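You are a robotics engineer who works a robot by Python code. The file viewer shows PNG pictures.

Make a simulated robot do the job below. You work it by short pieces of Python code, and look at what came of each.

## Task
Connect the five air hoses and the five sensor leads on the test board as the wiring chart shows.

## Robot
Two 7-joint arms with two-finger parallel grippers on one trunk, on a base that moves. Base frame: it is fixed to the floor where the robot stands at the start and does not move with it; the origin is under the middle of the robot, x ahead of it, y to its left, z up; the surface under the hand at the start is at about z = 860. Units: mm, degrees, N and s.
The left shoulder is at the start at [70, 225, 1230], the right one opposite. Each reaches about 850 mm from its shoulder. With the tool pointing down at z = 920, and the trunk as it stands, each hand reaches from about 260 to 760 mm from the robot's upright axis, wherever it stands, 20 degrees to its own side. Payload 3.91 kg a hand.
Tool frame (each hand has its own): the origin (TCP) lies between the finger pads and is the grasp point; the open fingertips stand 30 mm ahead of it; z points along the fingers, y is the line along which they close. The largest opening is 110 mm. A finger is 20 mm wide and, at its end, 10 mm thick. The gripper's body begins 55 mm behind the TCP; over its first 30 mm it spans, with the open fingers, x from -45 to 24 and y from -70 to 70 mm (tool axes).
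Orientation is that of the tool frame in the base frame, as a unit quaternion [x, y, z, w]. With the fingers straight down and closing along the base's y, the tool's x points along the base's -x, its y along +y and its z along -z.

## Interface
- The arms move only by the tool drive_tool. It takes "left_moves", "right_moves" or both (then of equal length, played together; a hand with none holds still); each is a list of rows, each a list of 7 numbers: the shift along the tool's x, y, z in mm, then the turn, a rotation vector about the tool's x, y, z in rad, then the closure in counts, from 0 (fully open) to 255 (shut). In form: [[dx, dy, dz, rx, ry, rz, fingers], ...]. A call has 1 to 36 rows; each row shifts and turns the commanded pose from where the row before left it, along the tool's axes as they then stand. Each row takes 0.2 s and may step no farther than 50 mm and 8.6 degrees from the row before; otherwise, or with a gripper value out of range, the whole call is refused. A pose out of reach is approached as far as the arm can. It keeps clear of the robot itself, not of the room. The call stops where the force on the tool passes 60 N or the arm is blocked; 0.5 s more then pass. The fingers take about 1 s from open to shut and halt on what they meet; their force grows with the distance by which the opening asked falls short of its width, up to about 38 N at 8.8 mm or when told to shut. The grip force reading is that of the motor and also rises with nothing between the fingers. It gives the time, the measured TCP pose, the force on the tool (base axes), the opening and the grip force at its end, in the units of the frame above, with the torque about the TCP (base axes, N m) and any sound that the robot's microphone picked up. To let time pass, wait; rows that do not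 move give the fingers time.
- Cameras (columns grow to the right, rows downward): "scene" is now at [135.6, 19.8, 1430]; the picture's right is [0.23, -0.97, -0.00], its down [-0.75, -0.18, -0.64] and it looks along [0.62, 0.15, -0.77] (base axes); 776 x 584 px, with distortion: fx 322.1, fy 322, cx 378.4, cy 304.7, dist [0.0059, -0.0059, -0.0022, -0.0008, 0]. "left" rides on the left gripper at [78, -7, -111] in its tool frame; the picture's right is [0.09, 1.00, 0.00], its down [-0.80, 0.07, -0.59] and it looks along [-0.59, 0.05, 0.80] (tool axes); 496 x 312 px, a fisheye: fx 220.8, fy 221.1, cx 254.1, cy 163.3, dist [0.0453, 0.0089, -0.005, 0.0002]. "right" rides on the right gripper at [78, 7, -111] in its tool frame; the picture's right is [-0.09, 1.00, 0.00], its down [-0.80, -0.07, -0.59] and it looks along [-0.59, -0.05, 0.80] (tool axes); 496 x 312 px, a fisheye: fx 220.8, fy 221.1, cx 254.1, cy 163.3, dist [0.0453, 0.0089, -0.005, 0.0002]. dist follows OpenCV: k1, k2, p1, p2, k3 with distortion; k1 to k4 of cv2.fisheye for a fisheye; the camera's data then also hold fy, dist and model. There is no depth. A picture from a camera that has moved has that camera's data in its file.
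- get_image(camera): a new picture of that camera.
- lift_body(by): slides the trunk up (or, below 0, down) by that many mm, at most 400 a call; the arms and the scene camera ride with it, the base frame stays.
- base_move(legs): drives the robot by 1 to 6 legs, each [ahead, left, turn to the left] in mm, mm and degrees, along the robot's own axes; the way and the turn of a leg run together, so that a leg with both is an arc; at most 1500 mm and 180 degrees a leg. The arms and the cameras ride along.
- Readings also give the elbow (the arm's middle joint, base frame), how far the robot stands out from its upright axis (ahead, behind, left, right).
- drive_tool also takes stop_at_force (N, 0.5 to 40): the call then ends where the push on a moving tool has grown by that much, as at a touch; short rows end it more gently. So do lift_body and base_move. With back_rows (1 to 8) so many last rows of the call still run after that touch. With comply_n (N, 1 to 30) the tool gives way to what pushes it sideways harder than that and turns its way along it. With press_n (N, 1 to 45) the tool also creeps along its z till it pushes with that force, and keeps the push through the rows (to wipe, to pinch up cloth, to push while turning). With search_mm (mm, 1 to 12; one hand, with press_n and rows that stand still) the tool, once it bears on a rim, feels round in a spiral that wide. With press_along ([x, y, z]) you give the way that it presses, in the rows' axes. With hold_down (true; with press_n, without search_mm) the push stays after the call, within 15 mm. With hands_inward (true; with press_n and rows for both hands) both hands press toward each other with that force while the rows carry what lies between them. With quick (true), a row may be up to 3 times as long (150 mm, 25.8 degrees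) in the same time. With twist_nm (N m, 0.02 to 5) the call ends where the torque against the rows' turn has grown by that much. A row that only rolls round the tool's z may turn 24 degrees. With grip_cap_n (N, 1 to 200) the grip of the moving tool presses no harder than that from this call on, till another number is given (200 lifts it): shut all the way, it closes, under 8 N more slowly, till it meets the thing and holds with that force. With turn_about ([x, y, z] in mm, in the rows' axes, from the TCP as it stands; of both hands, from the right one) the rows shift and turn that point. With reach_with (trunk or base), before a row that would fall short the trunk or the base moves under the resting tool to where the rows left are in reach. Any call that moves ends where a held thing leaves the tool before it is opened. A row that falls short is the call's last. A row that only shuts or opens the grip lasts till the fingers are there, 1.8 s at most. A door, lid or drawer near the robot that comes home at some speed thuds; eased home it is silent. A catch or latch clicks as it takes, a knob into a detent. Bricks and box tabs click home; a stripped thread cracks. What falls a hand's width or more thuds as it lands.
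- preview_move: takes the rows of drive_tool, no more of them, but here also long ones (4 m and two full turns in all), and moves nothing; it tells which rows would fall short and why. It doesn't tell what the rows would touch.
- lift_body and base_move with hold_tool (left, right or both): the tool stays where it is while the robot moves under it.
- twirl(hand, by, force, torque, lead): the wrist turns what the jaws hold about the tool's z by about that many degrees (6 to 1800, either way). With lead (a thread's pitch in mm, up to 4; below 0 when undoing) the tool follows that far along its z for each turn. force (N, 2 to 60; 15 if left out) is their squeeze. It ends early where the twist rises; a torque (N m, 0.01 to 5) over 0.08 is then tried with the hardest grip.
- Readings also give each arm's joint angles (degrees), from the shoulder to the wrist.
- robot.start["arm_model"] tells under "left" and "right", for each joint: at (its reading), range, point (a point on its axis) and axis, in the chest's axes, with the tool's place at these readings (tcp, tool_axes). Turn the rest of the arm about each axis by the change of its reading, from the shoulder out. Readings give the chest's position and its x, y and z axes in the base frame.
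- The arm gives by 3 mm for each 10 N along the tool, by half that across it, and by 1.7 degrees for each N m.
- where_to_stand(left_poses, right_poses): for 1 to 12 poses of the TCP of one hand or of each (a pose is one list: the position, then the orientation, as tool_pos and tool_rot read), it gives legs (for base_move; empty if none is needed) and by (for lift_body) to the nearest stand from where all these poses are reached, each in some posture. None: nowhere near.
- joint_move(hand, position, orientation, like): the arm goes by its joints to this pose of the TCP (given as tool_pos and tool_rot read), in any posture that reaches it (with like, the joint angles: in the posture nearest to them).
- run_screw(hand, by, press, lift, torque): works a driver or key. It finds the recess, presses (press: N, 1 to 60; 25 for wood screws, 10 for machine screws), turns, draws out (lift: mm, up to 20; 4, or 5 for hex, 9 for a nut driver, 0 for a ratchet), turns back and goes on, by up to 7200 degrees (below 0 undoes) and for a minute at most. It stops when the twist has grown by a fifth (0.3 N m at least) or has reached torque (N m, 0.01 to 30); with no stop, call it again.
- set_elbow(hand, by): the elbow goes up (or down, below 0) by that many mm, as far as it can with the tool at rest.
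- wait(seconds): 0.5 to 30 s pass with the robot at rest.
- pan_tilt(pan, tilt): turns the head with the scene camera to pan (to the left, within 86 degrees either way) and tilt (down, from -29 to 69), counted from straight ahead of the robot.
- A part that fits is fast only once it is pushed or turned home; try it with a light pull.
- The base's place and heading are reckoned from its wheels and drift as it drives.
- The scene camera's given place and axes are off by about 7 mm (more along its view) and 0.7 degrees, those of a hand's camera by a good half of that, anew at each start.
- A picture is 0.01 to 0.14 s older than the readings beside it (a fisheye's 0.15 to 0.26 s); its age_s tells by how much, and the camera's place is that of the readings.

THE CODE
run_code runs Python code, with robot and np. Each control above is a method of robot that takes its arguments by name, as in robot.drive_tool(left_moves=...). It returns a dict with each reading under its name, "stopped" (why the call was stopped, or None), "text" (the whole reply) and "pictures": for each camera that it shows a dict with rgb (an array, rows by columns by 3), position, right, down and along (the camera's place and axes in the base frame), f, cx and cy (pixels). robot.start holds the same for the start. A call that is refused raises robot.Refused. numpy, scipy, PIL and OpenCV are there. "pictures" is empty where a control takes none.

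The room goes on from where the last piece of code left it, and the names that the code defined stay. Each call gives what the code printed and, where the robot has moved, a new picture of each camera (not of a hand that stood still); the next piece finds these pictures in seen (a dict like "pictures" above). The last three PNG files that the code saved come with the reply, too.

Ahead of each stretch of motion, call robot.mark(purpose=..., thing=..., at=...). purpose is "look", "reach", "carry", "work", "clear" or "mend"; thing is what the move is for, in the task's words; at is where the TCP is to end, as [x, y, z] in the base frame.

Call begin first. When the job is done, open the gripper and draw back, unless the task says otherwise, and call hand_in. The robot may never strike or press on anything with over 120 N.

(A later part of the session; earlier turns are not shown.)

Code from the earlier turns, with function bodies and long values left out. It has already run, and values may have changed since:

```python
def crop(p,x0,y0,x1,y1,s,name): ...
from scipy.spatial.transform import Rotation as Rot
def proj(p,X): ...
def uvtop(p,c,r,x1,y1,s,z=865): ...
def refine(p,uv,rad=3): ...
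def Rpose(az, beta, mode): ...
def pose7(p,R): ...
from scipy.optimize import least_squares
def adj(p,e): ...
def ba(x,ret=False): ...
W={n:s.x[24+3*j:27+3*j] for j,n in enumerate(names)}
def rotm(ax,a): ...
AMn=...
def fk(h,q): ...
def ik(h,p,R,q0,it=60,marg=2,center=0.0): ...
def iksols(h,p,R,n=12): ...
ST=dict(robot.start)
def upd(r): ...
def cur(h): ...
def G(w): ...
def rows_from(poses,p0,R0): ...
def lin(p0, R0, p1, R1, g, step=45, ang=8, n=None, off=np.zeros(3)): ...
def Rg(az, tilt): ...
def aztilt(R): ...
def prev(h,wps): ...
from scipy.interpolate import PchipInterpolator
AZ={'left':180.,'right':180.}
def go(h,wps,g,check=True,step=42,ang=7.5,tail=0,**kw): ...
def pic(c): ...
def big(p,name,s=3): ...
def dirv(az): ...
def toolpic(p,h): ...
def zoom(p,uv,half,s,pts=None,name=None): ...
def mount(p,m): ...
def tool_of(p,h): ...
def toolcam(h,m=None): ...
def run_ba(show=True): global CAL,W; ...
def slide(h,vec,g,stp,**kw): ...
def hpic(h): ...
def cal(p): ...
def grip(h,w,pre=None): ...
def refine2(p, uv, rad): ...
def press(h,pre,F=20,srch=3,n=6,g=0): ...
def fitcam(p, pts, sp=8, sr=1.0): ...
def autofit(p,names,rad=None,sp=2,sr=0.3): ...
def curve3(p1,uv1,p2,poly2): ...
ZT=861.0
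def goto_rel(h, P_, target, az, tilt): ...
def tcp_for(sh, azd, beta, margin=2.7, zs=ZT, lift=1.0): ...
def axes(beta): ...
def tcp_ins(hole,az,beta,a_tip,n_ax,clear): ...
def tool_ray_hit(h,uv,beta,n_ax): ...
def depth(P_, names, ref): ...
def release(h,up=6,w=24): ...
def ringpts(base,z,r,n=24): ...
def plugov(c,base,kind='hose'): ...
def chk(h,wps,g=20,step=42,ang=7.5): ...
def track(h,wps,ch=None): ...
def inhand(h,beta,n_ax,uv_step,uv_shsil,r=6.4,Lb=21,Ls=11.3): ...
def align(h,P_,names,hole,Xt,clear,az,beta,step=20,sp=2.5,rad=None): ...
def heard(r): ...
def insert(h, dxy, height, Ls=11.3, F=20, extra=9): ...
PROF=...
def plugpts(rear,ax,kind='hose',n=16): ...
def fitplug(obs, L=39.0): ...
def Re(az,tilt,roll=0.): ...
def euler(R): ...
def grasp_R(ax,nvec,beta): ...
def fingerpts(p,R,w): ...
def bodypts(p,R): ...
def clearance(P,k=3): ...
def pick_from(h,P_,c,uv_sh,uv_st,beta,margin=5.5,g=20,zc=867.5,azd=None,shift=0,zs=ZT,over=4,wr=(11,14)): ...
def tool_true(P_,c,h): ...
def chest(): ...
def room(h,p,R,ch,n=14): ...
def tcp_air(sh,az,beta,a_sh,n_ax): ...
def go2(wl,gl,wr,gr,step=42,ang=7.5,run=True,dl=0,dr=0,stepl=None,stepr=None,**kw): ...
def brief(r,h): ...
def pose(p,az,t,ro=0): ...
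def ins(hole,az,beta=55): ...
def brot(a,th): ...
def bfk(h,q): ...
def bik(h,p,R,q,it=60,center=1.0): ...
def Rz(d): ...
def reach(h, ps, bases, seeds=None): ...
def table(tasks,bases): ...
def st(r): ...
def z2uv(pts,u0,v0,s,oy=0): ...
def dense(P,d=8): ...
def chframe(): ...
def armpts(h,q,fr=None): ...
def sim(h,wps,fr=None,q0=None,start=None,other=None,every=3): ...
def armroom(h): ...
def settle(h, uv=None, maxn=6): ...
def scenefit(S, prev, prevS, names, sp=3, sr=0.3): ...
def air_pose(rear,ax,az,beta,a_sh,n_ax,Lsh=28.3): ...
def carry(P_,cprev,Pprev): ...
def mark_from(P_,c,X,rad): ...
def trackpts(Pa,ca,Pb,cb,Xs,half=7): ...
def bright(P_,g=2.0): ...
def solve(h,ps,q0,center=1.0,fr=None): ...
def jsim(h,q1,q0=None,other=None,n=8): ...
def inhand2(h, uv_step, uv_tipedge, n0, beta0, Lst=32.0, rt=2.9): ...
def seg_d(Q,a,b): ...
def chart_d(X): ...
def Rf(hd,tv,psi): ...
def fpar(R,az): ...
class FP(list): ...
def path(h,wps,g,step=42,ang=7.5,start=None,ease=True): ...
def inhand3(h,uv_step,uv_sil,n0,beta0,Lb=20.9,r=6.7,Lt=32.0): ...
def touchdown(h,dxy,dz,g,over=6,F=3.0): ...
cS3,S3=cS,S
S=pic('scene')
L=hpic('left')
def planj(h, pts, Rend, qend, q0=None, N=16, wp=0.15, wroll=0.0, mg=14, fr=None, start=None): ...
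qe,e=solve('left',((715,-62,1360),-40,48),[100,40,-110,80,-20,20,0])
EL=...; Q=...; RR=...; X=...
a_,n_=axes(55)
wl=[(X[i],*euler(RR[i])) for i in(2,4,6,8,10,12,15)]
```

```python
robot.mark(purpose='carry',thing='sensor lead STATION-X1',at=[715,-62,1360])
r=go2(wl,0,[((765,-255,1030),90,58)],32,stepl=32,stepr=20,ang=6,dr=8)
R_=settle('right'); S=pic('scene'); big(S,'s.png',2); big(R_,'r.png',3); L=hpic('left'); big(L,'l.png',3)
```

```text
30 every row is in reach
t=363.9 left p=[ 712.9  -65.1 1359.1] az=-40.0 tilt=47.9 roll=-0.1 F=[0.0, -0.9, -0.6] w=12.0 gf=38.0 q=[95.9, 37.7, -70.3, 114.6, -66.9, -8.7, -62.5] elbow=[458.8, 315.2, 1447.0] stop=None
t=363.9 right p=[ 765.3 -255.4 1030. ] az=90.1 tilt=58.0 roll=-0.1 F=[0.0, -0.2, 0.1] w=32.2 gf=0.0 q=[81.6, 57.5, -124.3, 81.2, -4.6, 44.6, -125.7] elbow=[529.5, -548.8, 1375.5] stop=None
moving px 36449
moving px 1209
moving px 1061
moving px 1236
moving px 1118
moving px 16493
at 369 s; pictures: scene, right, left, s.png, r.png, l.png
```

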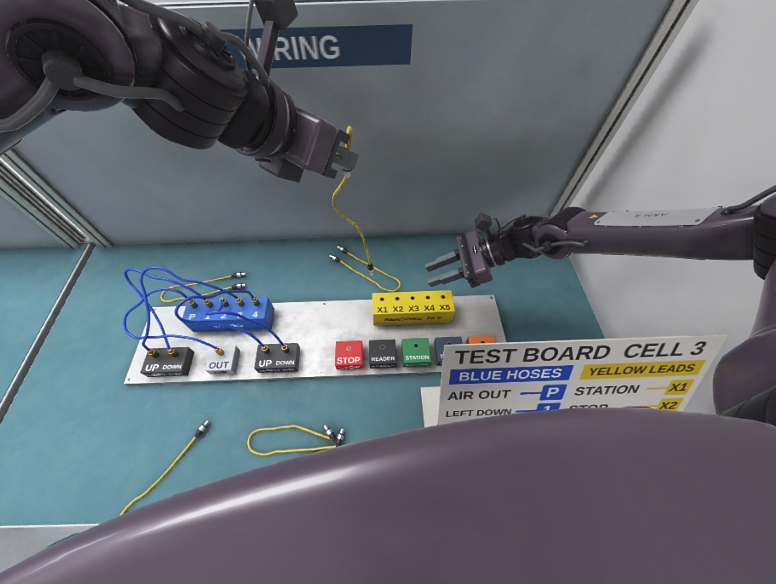

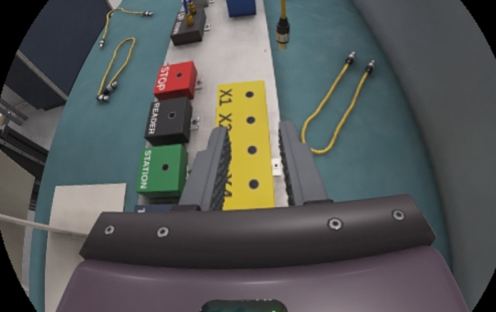

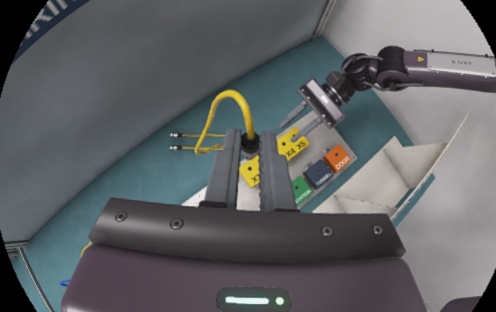

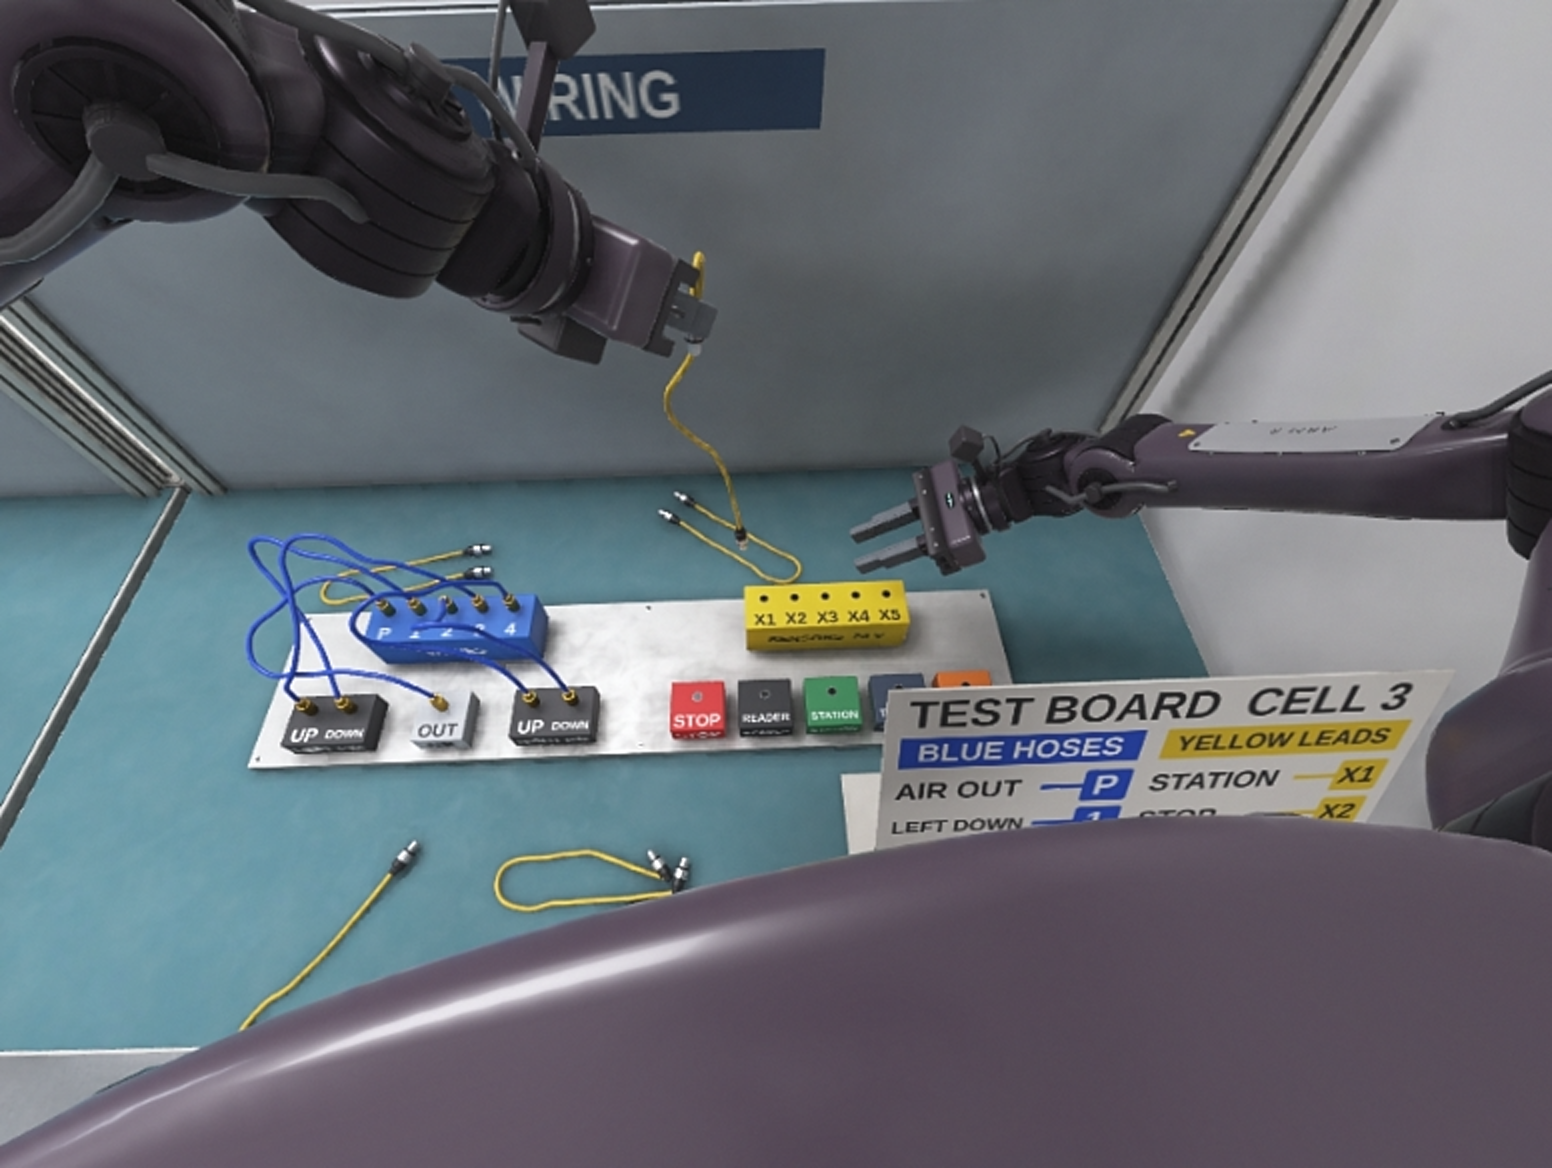

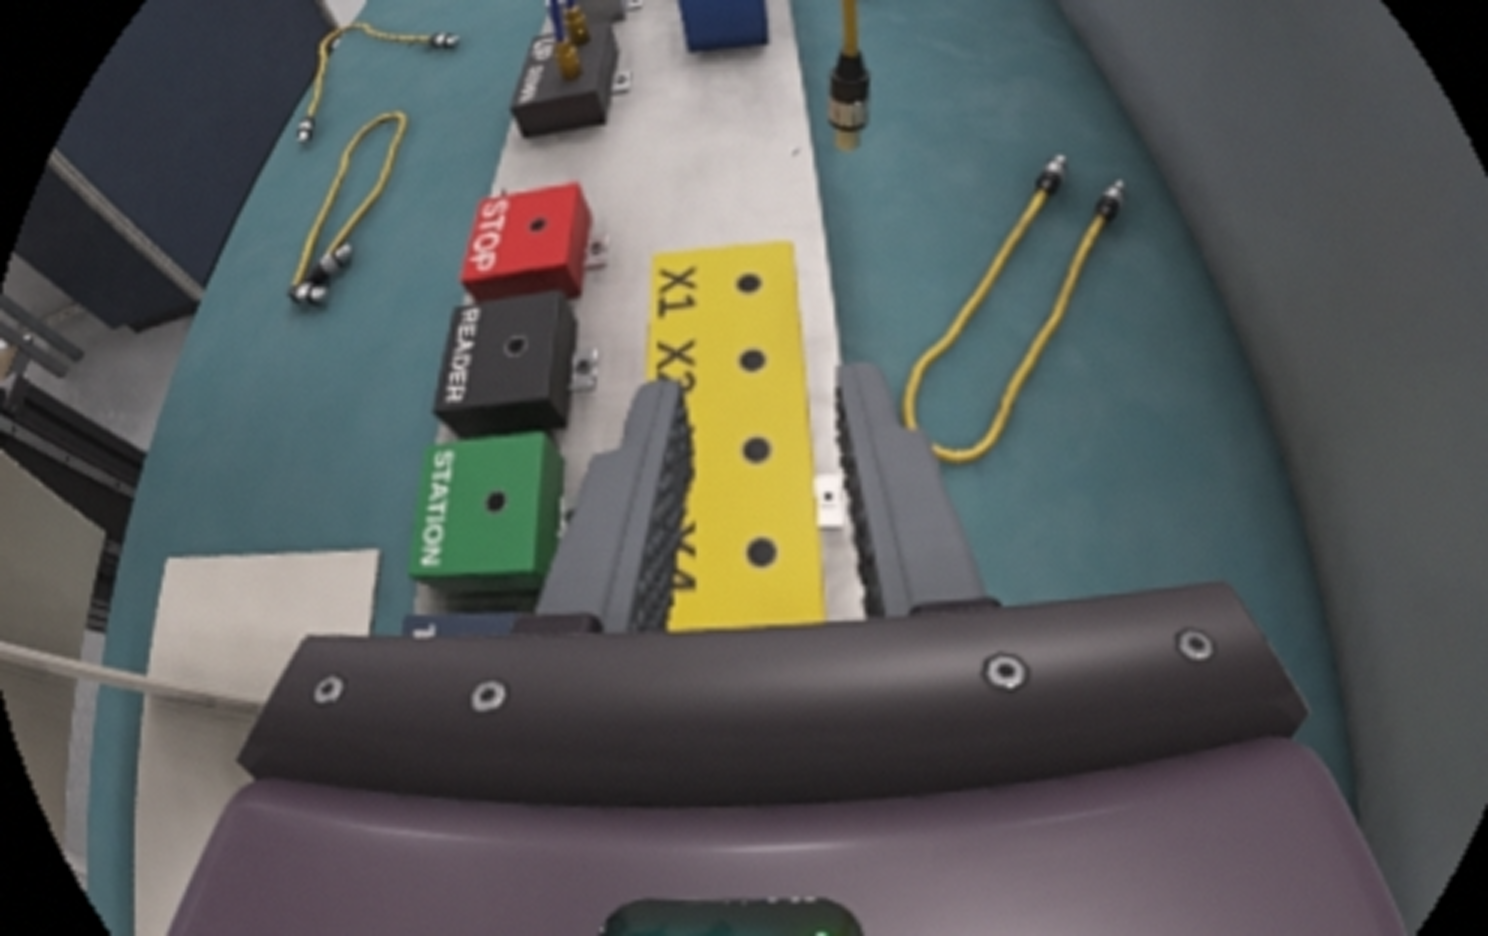

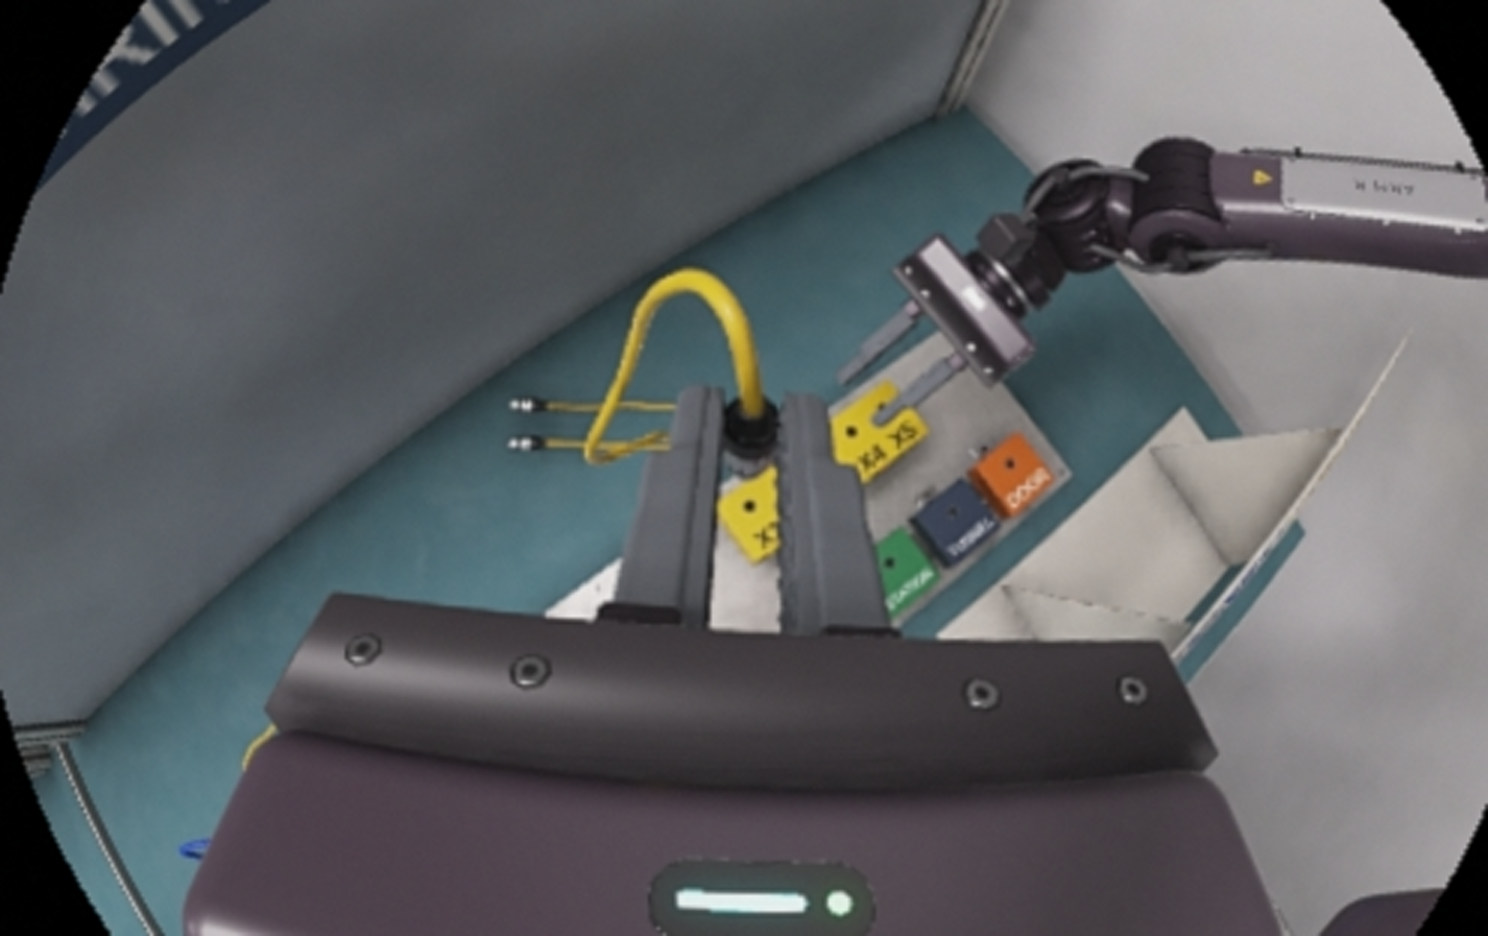

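```python
R_=settle('right',maxn=8); S=pic('scene')
cR=autofit(cal(R_),['X1','X2','X3','X4','STOP','READER','STATION'],rad=5,sp=4,sr=0.6); cR=autofit(cR,['X1','X2','X3','X4','STOP','READER','STATION'])
cS=scenefit(S,cS3,S3,['X1','X2','X3','X4','X5','STOP','READER','STATION','sFL','sBM','sBR','sFM'])
zoom(bright(R_,1.4),(283,35),(40,35),10,name='r.png'); zoom(bright(S,1.4),(371,268),(25,25),16,name='s.png'); crop(S,110,250,320,390,6,'s2.png')
```

```text
moving px 0
  cam fix [ 4.28 -1.18  1.22  0.19 -0.1   0.15] res [0.0, 0.0, 0.1, 0.1, 0.1, 0.2, 0.1]
  cam fix [-0.01 -0.11 -0.01  0.02 -0.    0.  ] res [0.0, 0.0, 0.0, 0.0, 0.1, 0.2, 0.1]
  cam fix [ 2.22 -1.39 -4.25  0.22 -0.05 -0.2 ] res [0.3, 0.3, 0.2, 0.2, 0.4, 0.8, 0.2, 0.3, 0.7, 4.4, 0.4, 3.6]
  cam fix [ 0.17 -0.64 -0.51  0.05 -0.01  0.01] res [0.3, 0.3, 0.2, 0.2, 0.4, 0.8, 0.3, 0.3, 0.7, 4.1, 0.5, 3.7]
at 370 s; pictures: scene, r.png, s.png, s2.png
```

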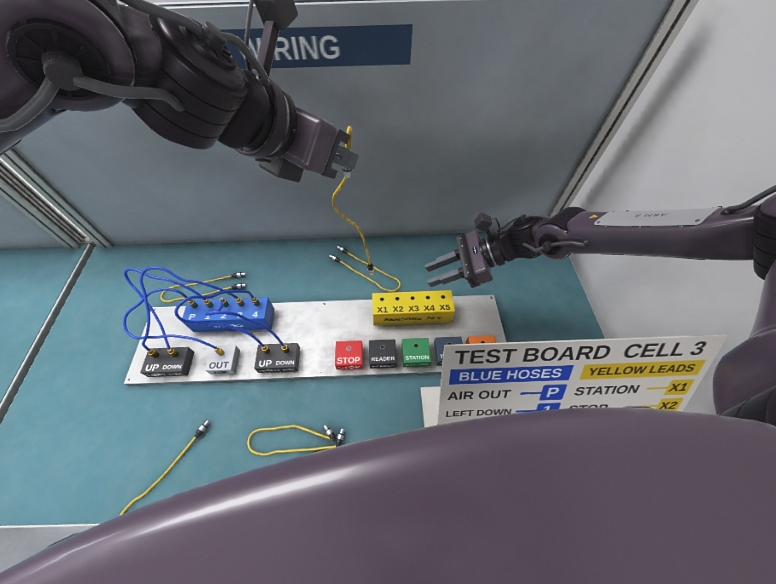

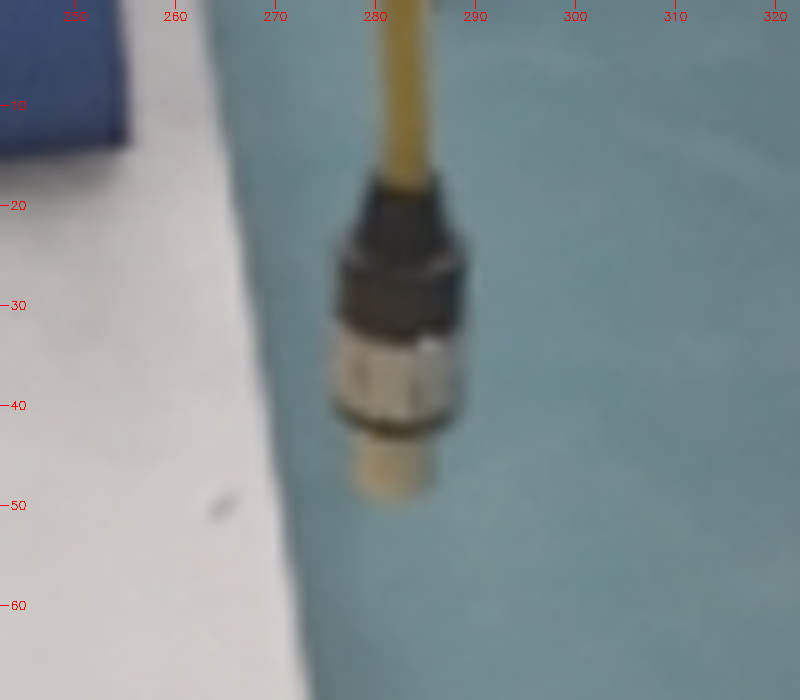

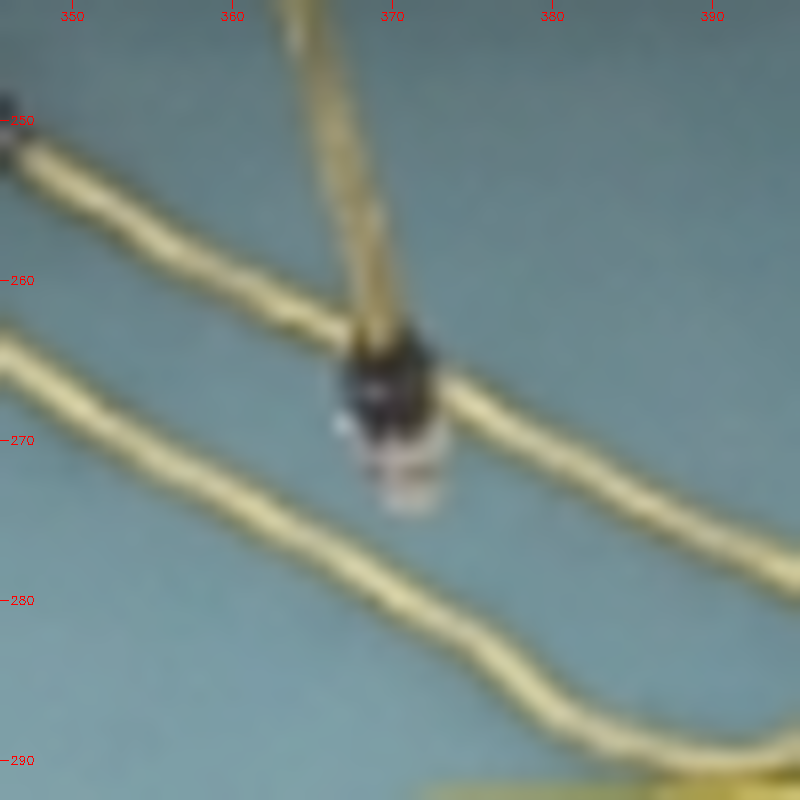

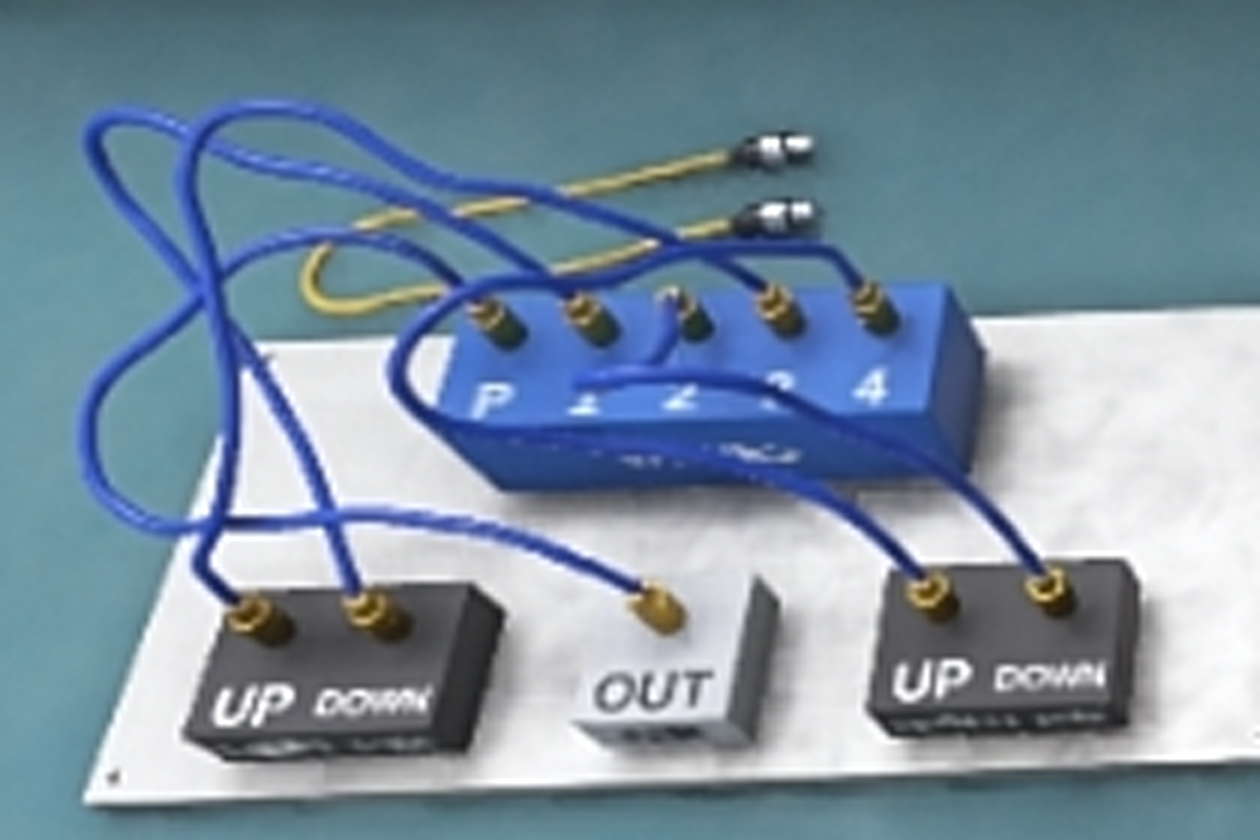

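```python
rear,ax=fitplug([(cR,0,283.0,17.3),(cR,38,281.8,47.8),(cR,27.5,282.2,40.3),(cR,7.3,282.8,24.3),(cS,0,369.1,263.6),(cS,38,371.1,273.0)])
pp=plugpts(rear,ax,'lead')
zoom(bright(R_,1.4),(283,35),(40,35),10,pts=proj(cR,pp),name='r.png'); zoom(bright(S,1.4),(371,268),(25,25),16,pts=proj(cS,pp),name='s.png')
p,e=air_pose(rear,ax,90,58,29.3,-20.5,Lsh=27.5); off=cur('right')[0]-tool_true(R_,cR,'right')[0]; print(p,e,off)
```

```text
free length 37.0 rear [ 806.1 -101.5 1021.7] az -103.2 pitch -86.2 res [-0.   0.3  0.2  0.2  0.1 -0.2 -0.  -0.4  0.2 -0.1  0.   0.6 -0. ]
[ 806.0969592  -121.85084398 1024.82108808] [np.float64(88.80117124538184), np.float64(54.33435395096258), np.float64(1.4754918588507642)] [-4.5308569   1.42933614 -0.78428779]
at 370 s; pictures: r.png, s.png
```

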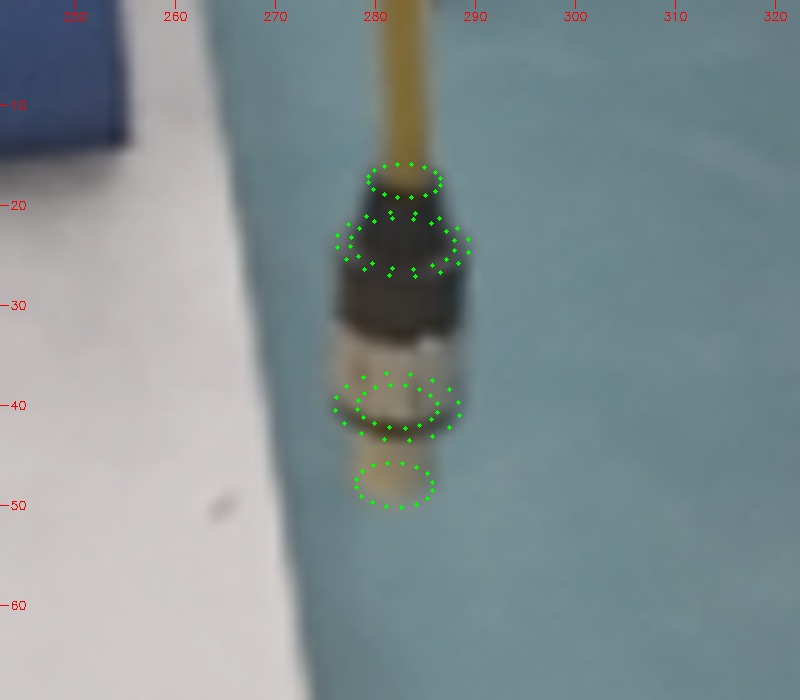

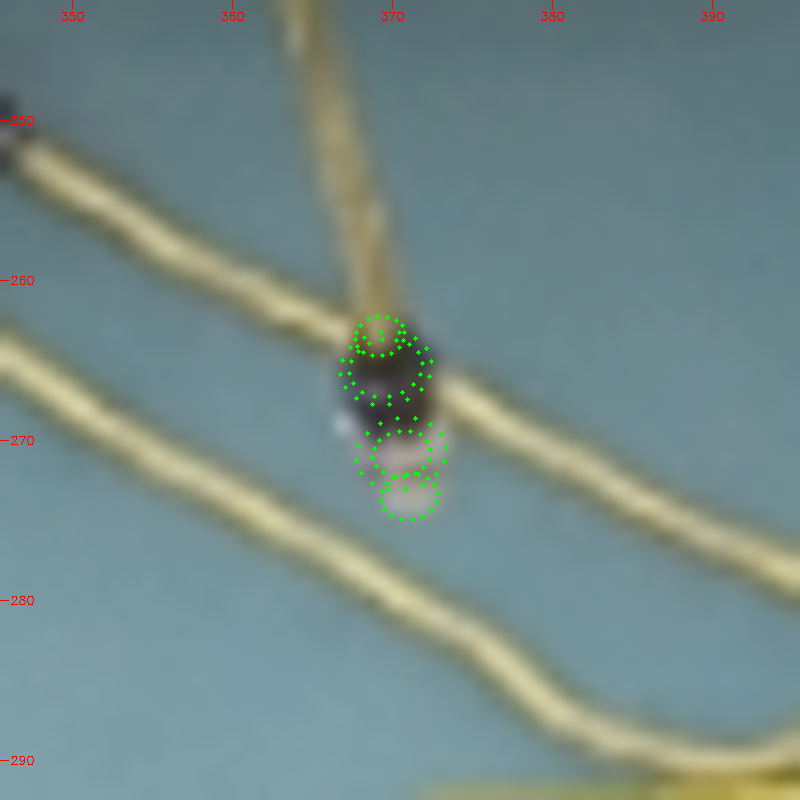

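```python
robot.mark(purpose='reach',thing='free plug of sensor lead STATION-X1',at=(p+off).round().tolist())
pg=p+off; Rt=Re(*e); back=-dirv(e[0])
r=go('right',[(pg+back*60+[0,0,2],*e),(pg+back*20,*e)],30,step=30,tail=1)
Rp,cRp=R_,cR
R_=hpic('right'); S=pic('scene'); cR=carry(R_,cRp,Rp); cR=autofit(cR,['X1','STOP','READER'],sp=2,sr=0.3)
cS=scenefit(S,cS3,S3,['X1','X4','X5','STOP','READER','STATION','sFL','sBR'])
uv=proj(cR,rear+19*ax); zoom(bright(R_,1.4),uv,(50,45),9,pts=proj(cR,pp),name='r.png'); zoom(bright(S,1.4),(378,268),(30,25),14,pts=proj(cS,pp),name='s.png')
```

```text
t=371.4 right p=[ 799.9 -139.  1022.7] az=89.0 tilt=54.4 roll=1.2 F=[0.3, -0.3, 0.3] w=30.5 gf=0.1 q=[78.8, 40.0, -119.5, 72.9, -6.6, 36.2, -117.8] elbow=[580.1, -473.4, 1361.5] stop=None
  cam fix [ 0.4   0.17  0.18 -0.07 -0.04  0.32] res [0.2, 0.1, 0.2]
  cam fix [ 0.77 -4.29 -5.08  0.4  -0.17 -0.13] res [0.3, 0.2, 0.5, 0.8, 1.1, 0.2, 0.9, 0.9]
  cam fix [-0.43  0.06 -0.01  0.01 -0.03 -0.06] res [0.4, 0.2, 0.5, 0.9, 1.2, 0.1, 0.7, 0.2]
at 371 s; pictures: scene, right, r.png, s.png
```

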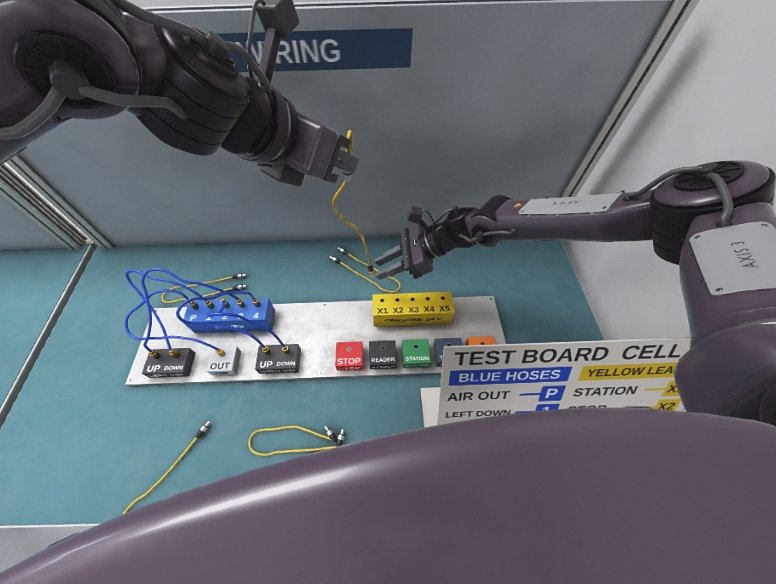

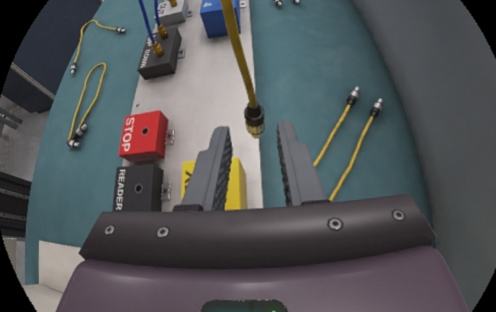

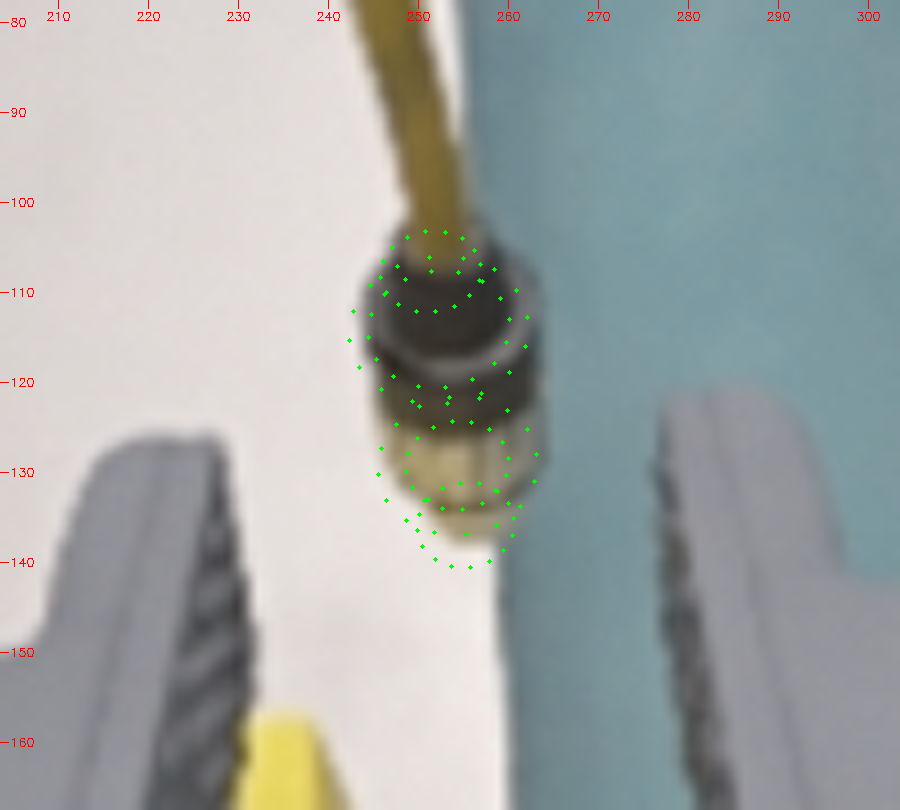

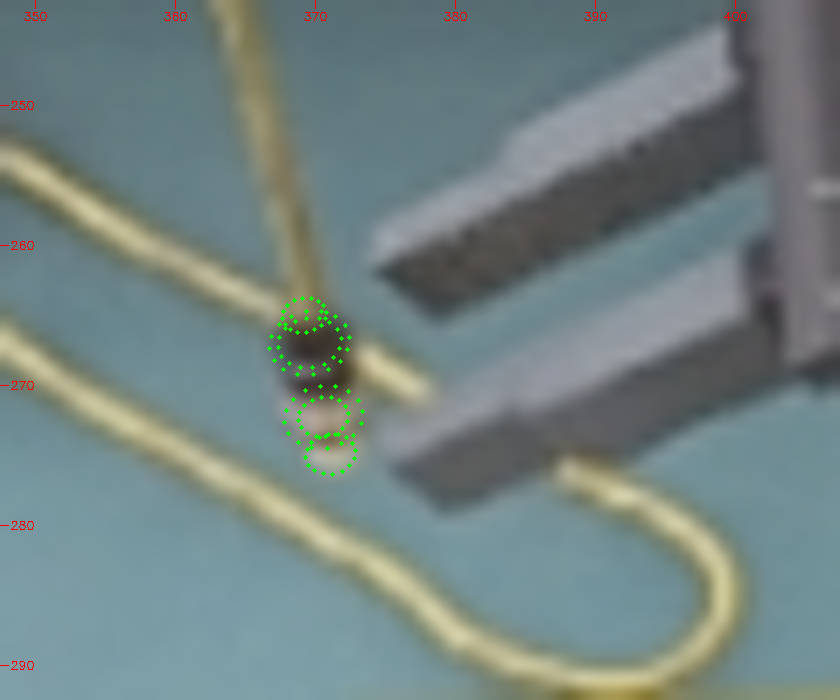

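```python
R_=hpic('right'); cR=carry(R_,cRp,Rp); cR=autofit(cR,['X1','STOP','READER'],sp=2,sr=0.3)
print(np.round(proj(cR,np.array([rear,rear+7.3*ax,rear+27.5*ax,rear+38*ax])),1), cur('right')[0], R_['position'], R_.get('age_s'))
zoom(bright(R_,1.4),uv,(30,30),14,pts=proj(cR,pp),name='r.png'); big(R_,'r2.png',3)
```

```text
cam fix [ 0.26  0.23  0.09 -0.07 -0.05  0.33] res [0.3, 0.1, 0.2]
[[251.6 107.6]
 [252.4 114. ]
 [254.5 129.1]
 [255.4 135.8]] [ 799.9 -139.  1022.7] [ 810.  -184.2 1152.4] 0.229
at 371 s; pictures: r.png, r2.png
```

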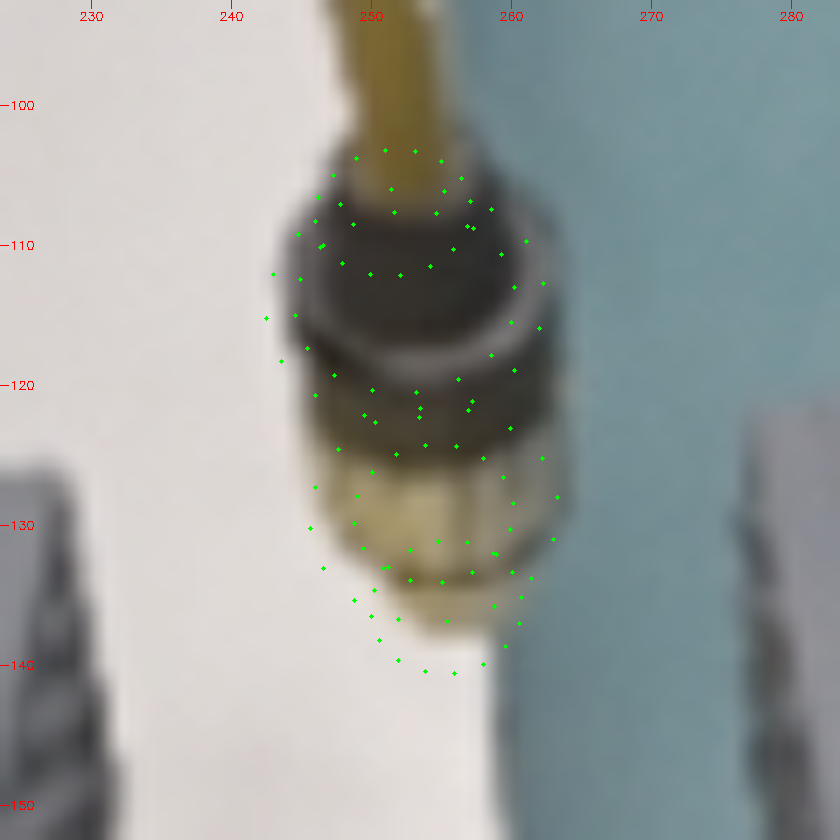

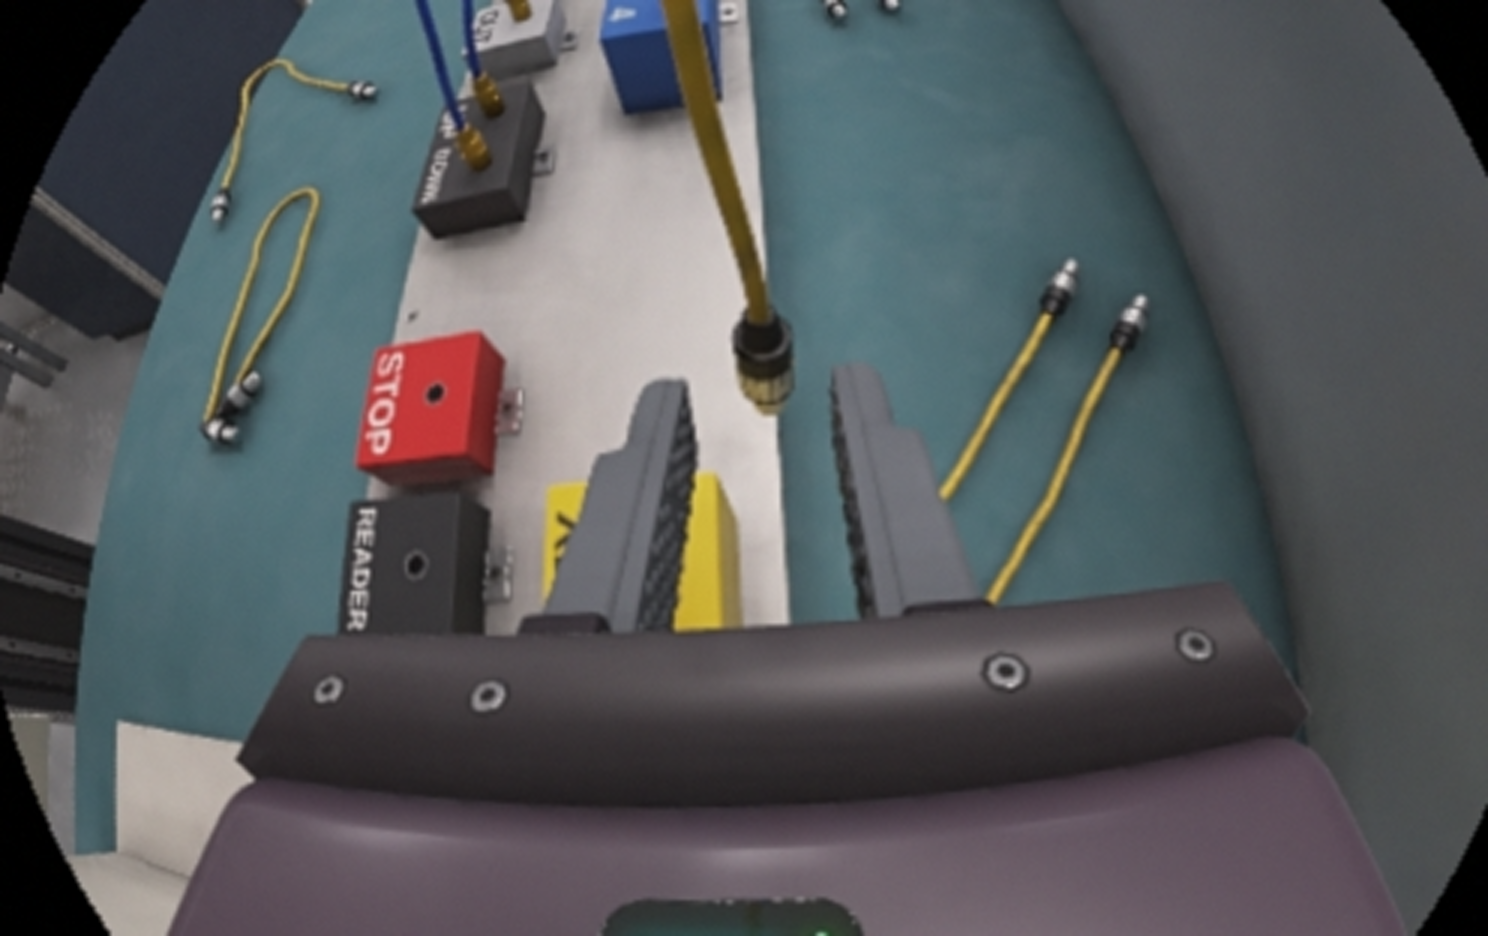

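```python
rear,ax=fitplug([(cR,0,252.5,104.9),(cR,7.3,253.5,111.3),(cR,27.5,255.4,126.3),(cR,38,256.3,133.0),(cRp,0,283.0,17.3),(cRp,38,281.8,47.8),(cS,0,369.4,264.8),(cS,38,371.2,274.5)])
p,e=air_pose(rear,ax,90,58,29.3,-20.5,Lsh=27.5); off=cur('right')[0]-tool_true(R_,cR,'right')[0]; print(p,e,off,p+off-cur('right')[0])
r=go('right',[(p+off,*e)],30,step=10)
r=grip('right',0)
R_=hpic('right'); S=pic('scene'); zoom(bright(R_,1.6),(255,145),(40,35),10,name='r.png'); zoom(bright(S,1.4),(378,268),(30,25),14,name='s.png')
```

```text
free length 37.8 rear [ 806.7  -99.3 1021.1] az -103.1 pitch -86.5 res [ 0.   0.3 -0.2  0.2 -0.1  0.4 -0.1  0.4  0.3 -0.4  0.5 -0.8 -1.1  0.2
 -1.1  0.4  0. ]
[ 806.73757329 -119.63913877 1024.15576401] [np.float64(88.87540388698741), np.float64(54.568675878292595), np.float64(1.3801029370792757)] [-6.12502535  0.9658908  -3.2060255 ] [ 0.71254794 20.32675203 -1.75026149]
t=373.0 right p=[ 801.7 -120.  1022.5] az=88.7 tilt=54.4 roll=1.4 F=[-0.5, -1.2, -0.2] w=30.5 gf=0.1 q=[78.2, 37.7, -118.7, 72.1, -6.8, 34.8, -116.9] elbow=[584.9, -466.6, 1359.2] stop=None
t=374.0 right p=[ 800.8 -118.6 1021.8] az=88.7 tilt=54.4 roll=1.4 F=[-0.4, -0.9, 0.3] w=12.7 gf=37.8 q=[78.2, 37.6, -118.7, 72.0, -6.8, 34.8, -116.8] elbow=[583.7, -462.2, 1360.1] stop=None
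at 374 s; pictures: scene, right, r.png, s.png
```

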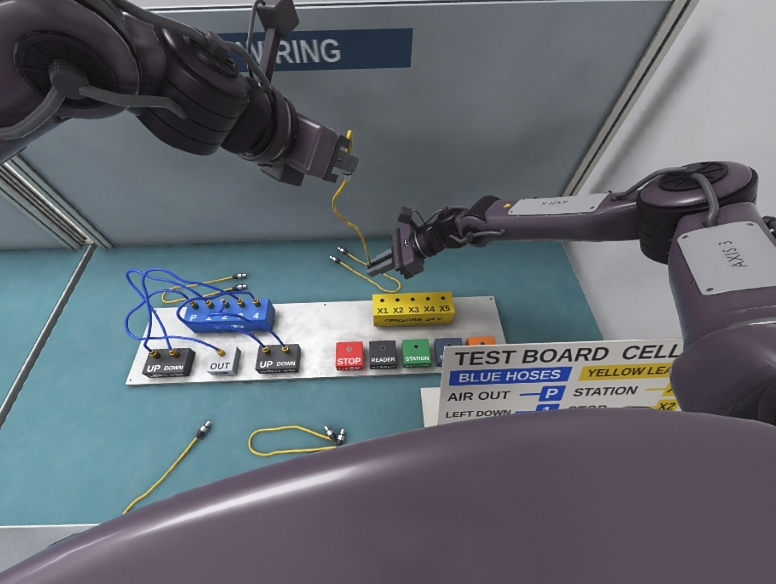

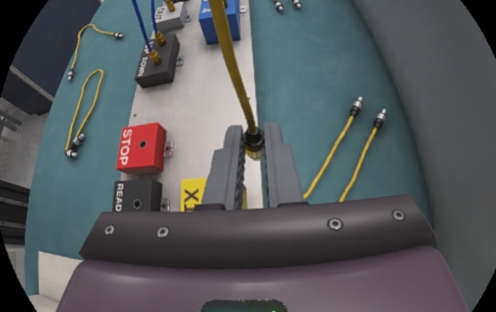

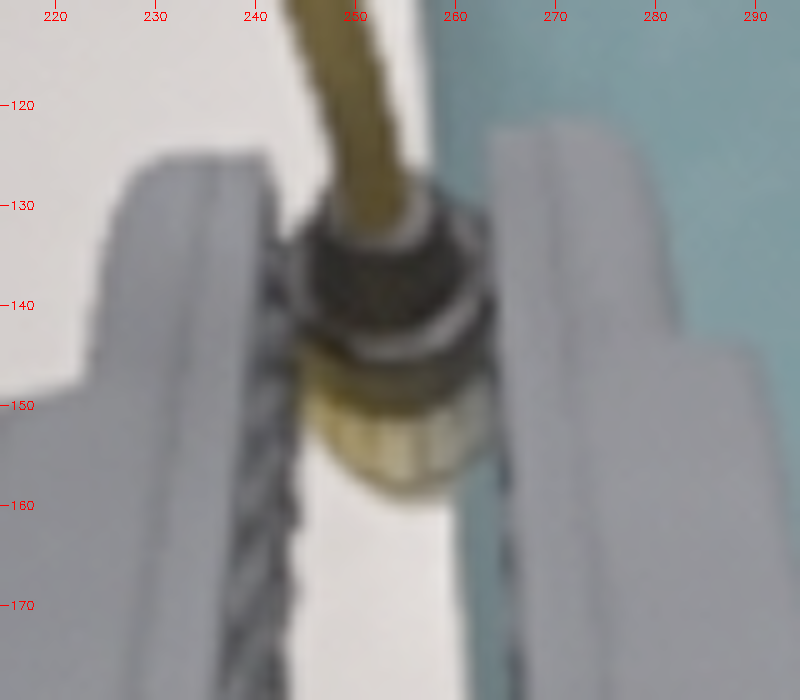

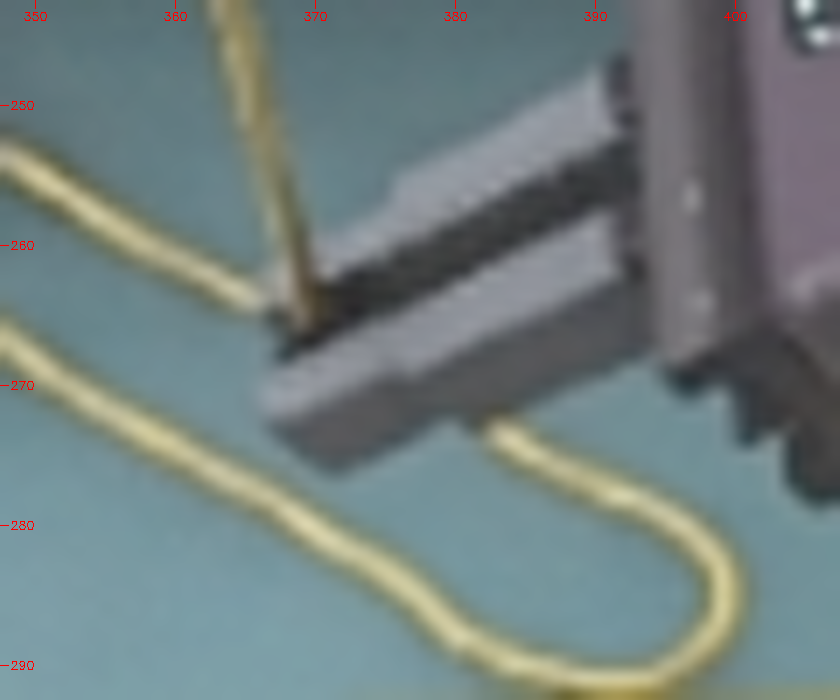

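```python
tc=toolcam('right'); a_,n_=axes(58); Xs=29.3*a_-20.5*n_
print('expected px',np.round(proj(tc,np.array([Xs-27.5*a_,Xs-20.2*a_,Xs+6.7*n_])),1))
for n0 in(-19.5,-20.5,-21.5): Xt,b=inhand3('right',(253.4,136.7),(255.3,159.6),n0,58,Lb=20.2,r=6.7,Lt=30.7); print(Xt)
Xt,b=inhand3('right',(253.4,136.7),(255.3,159.6),-20.5,58,Lb=20.2,r=6.7,Lt=30.7)
a_,n_=axes(b); zoom(bright(R_,1.6),(255,145),(30,25),14,pts=proj(tc,plugpts(Xt-38*a_,a_,'lead')),name='r.png')
```

```text
expected px [[252.2 131.9]
 [253.1 137.6]
 [255.8 159.4]]
beta 59.25 step a 5.7 n -19.6 tip px [256.7 157. ]
[-21.25933981   0.36737592  35.48857297]
beta 60.0 step a 7.3 n -20.8 tip px [256.7 157.2]
[-22.49890379   0.2650323   36.9686438 ]
beta 61.0 step a 8.7 n -22.0 tip px [256.6 157.6]
[-23.79910982   0.16268869  38.32906772]
beta 60.0 step a 7.3 n -20.8 tip px [256.7 157.2]
at 374 s; pictures: r.png
```

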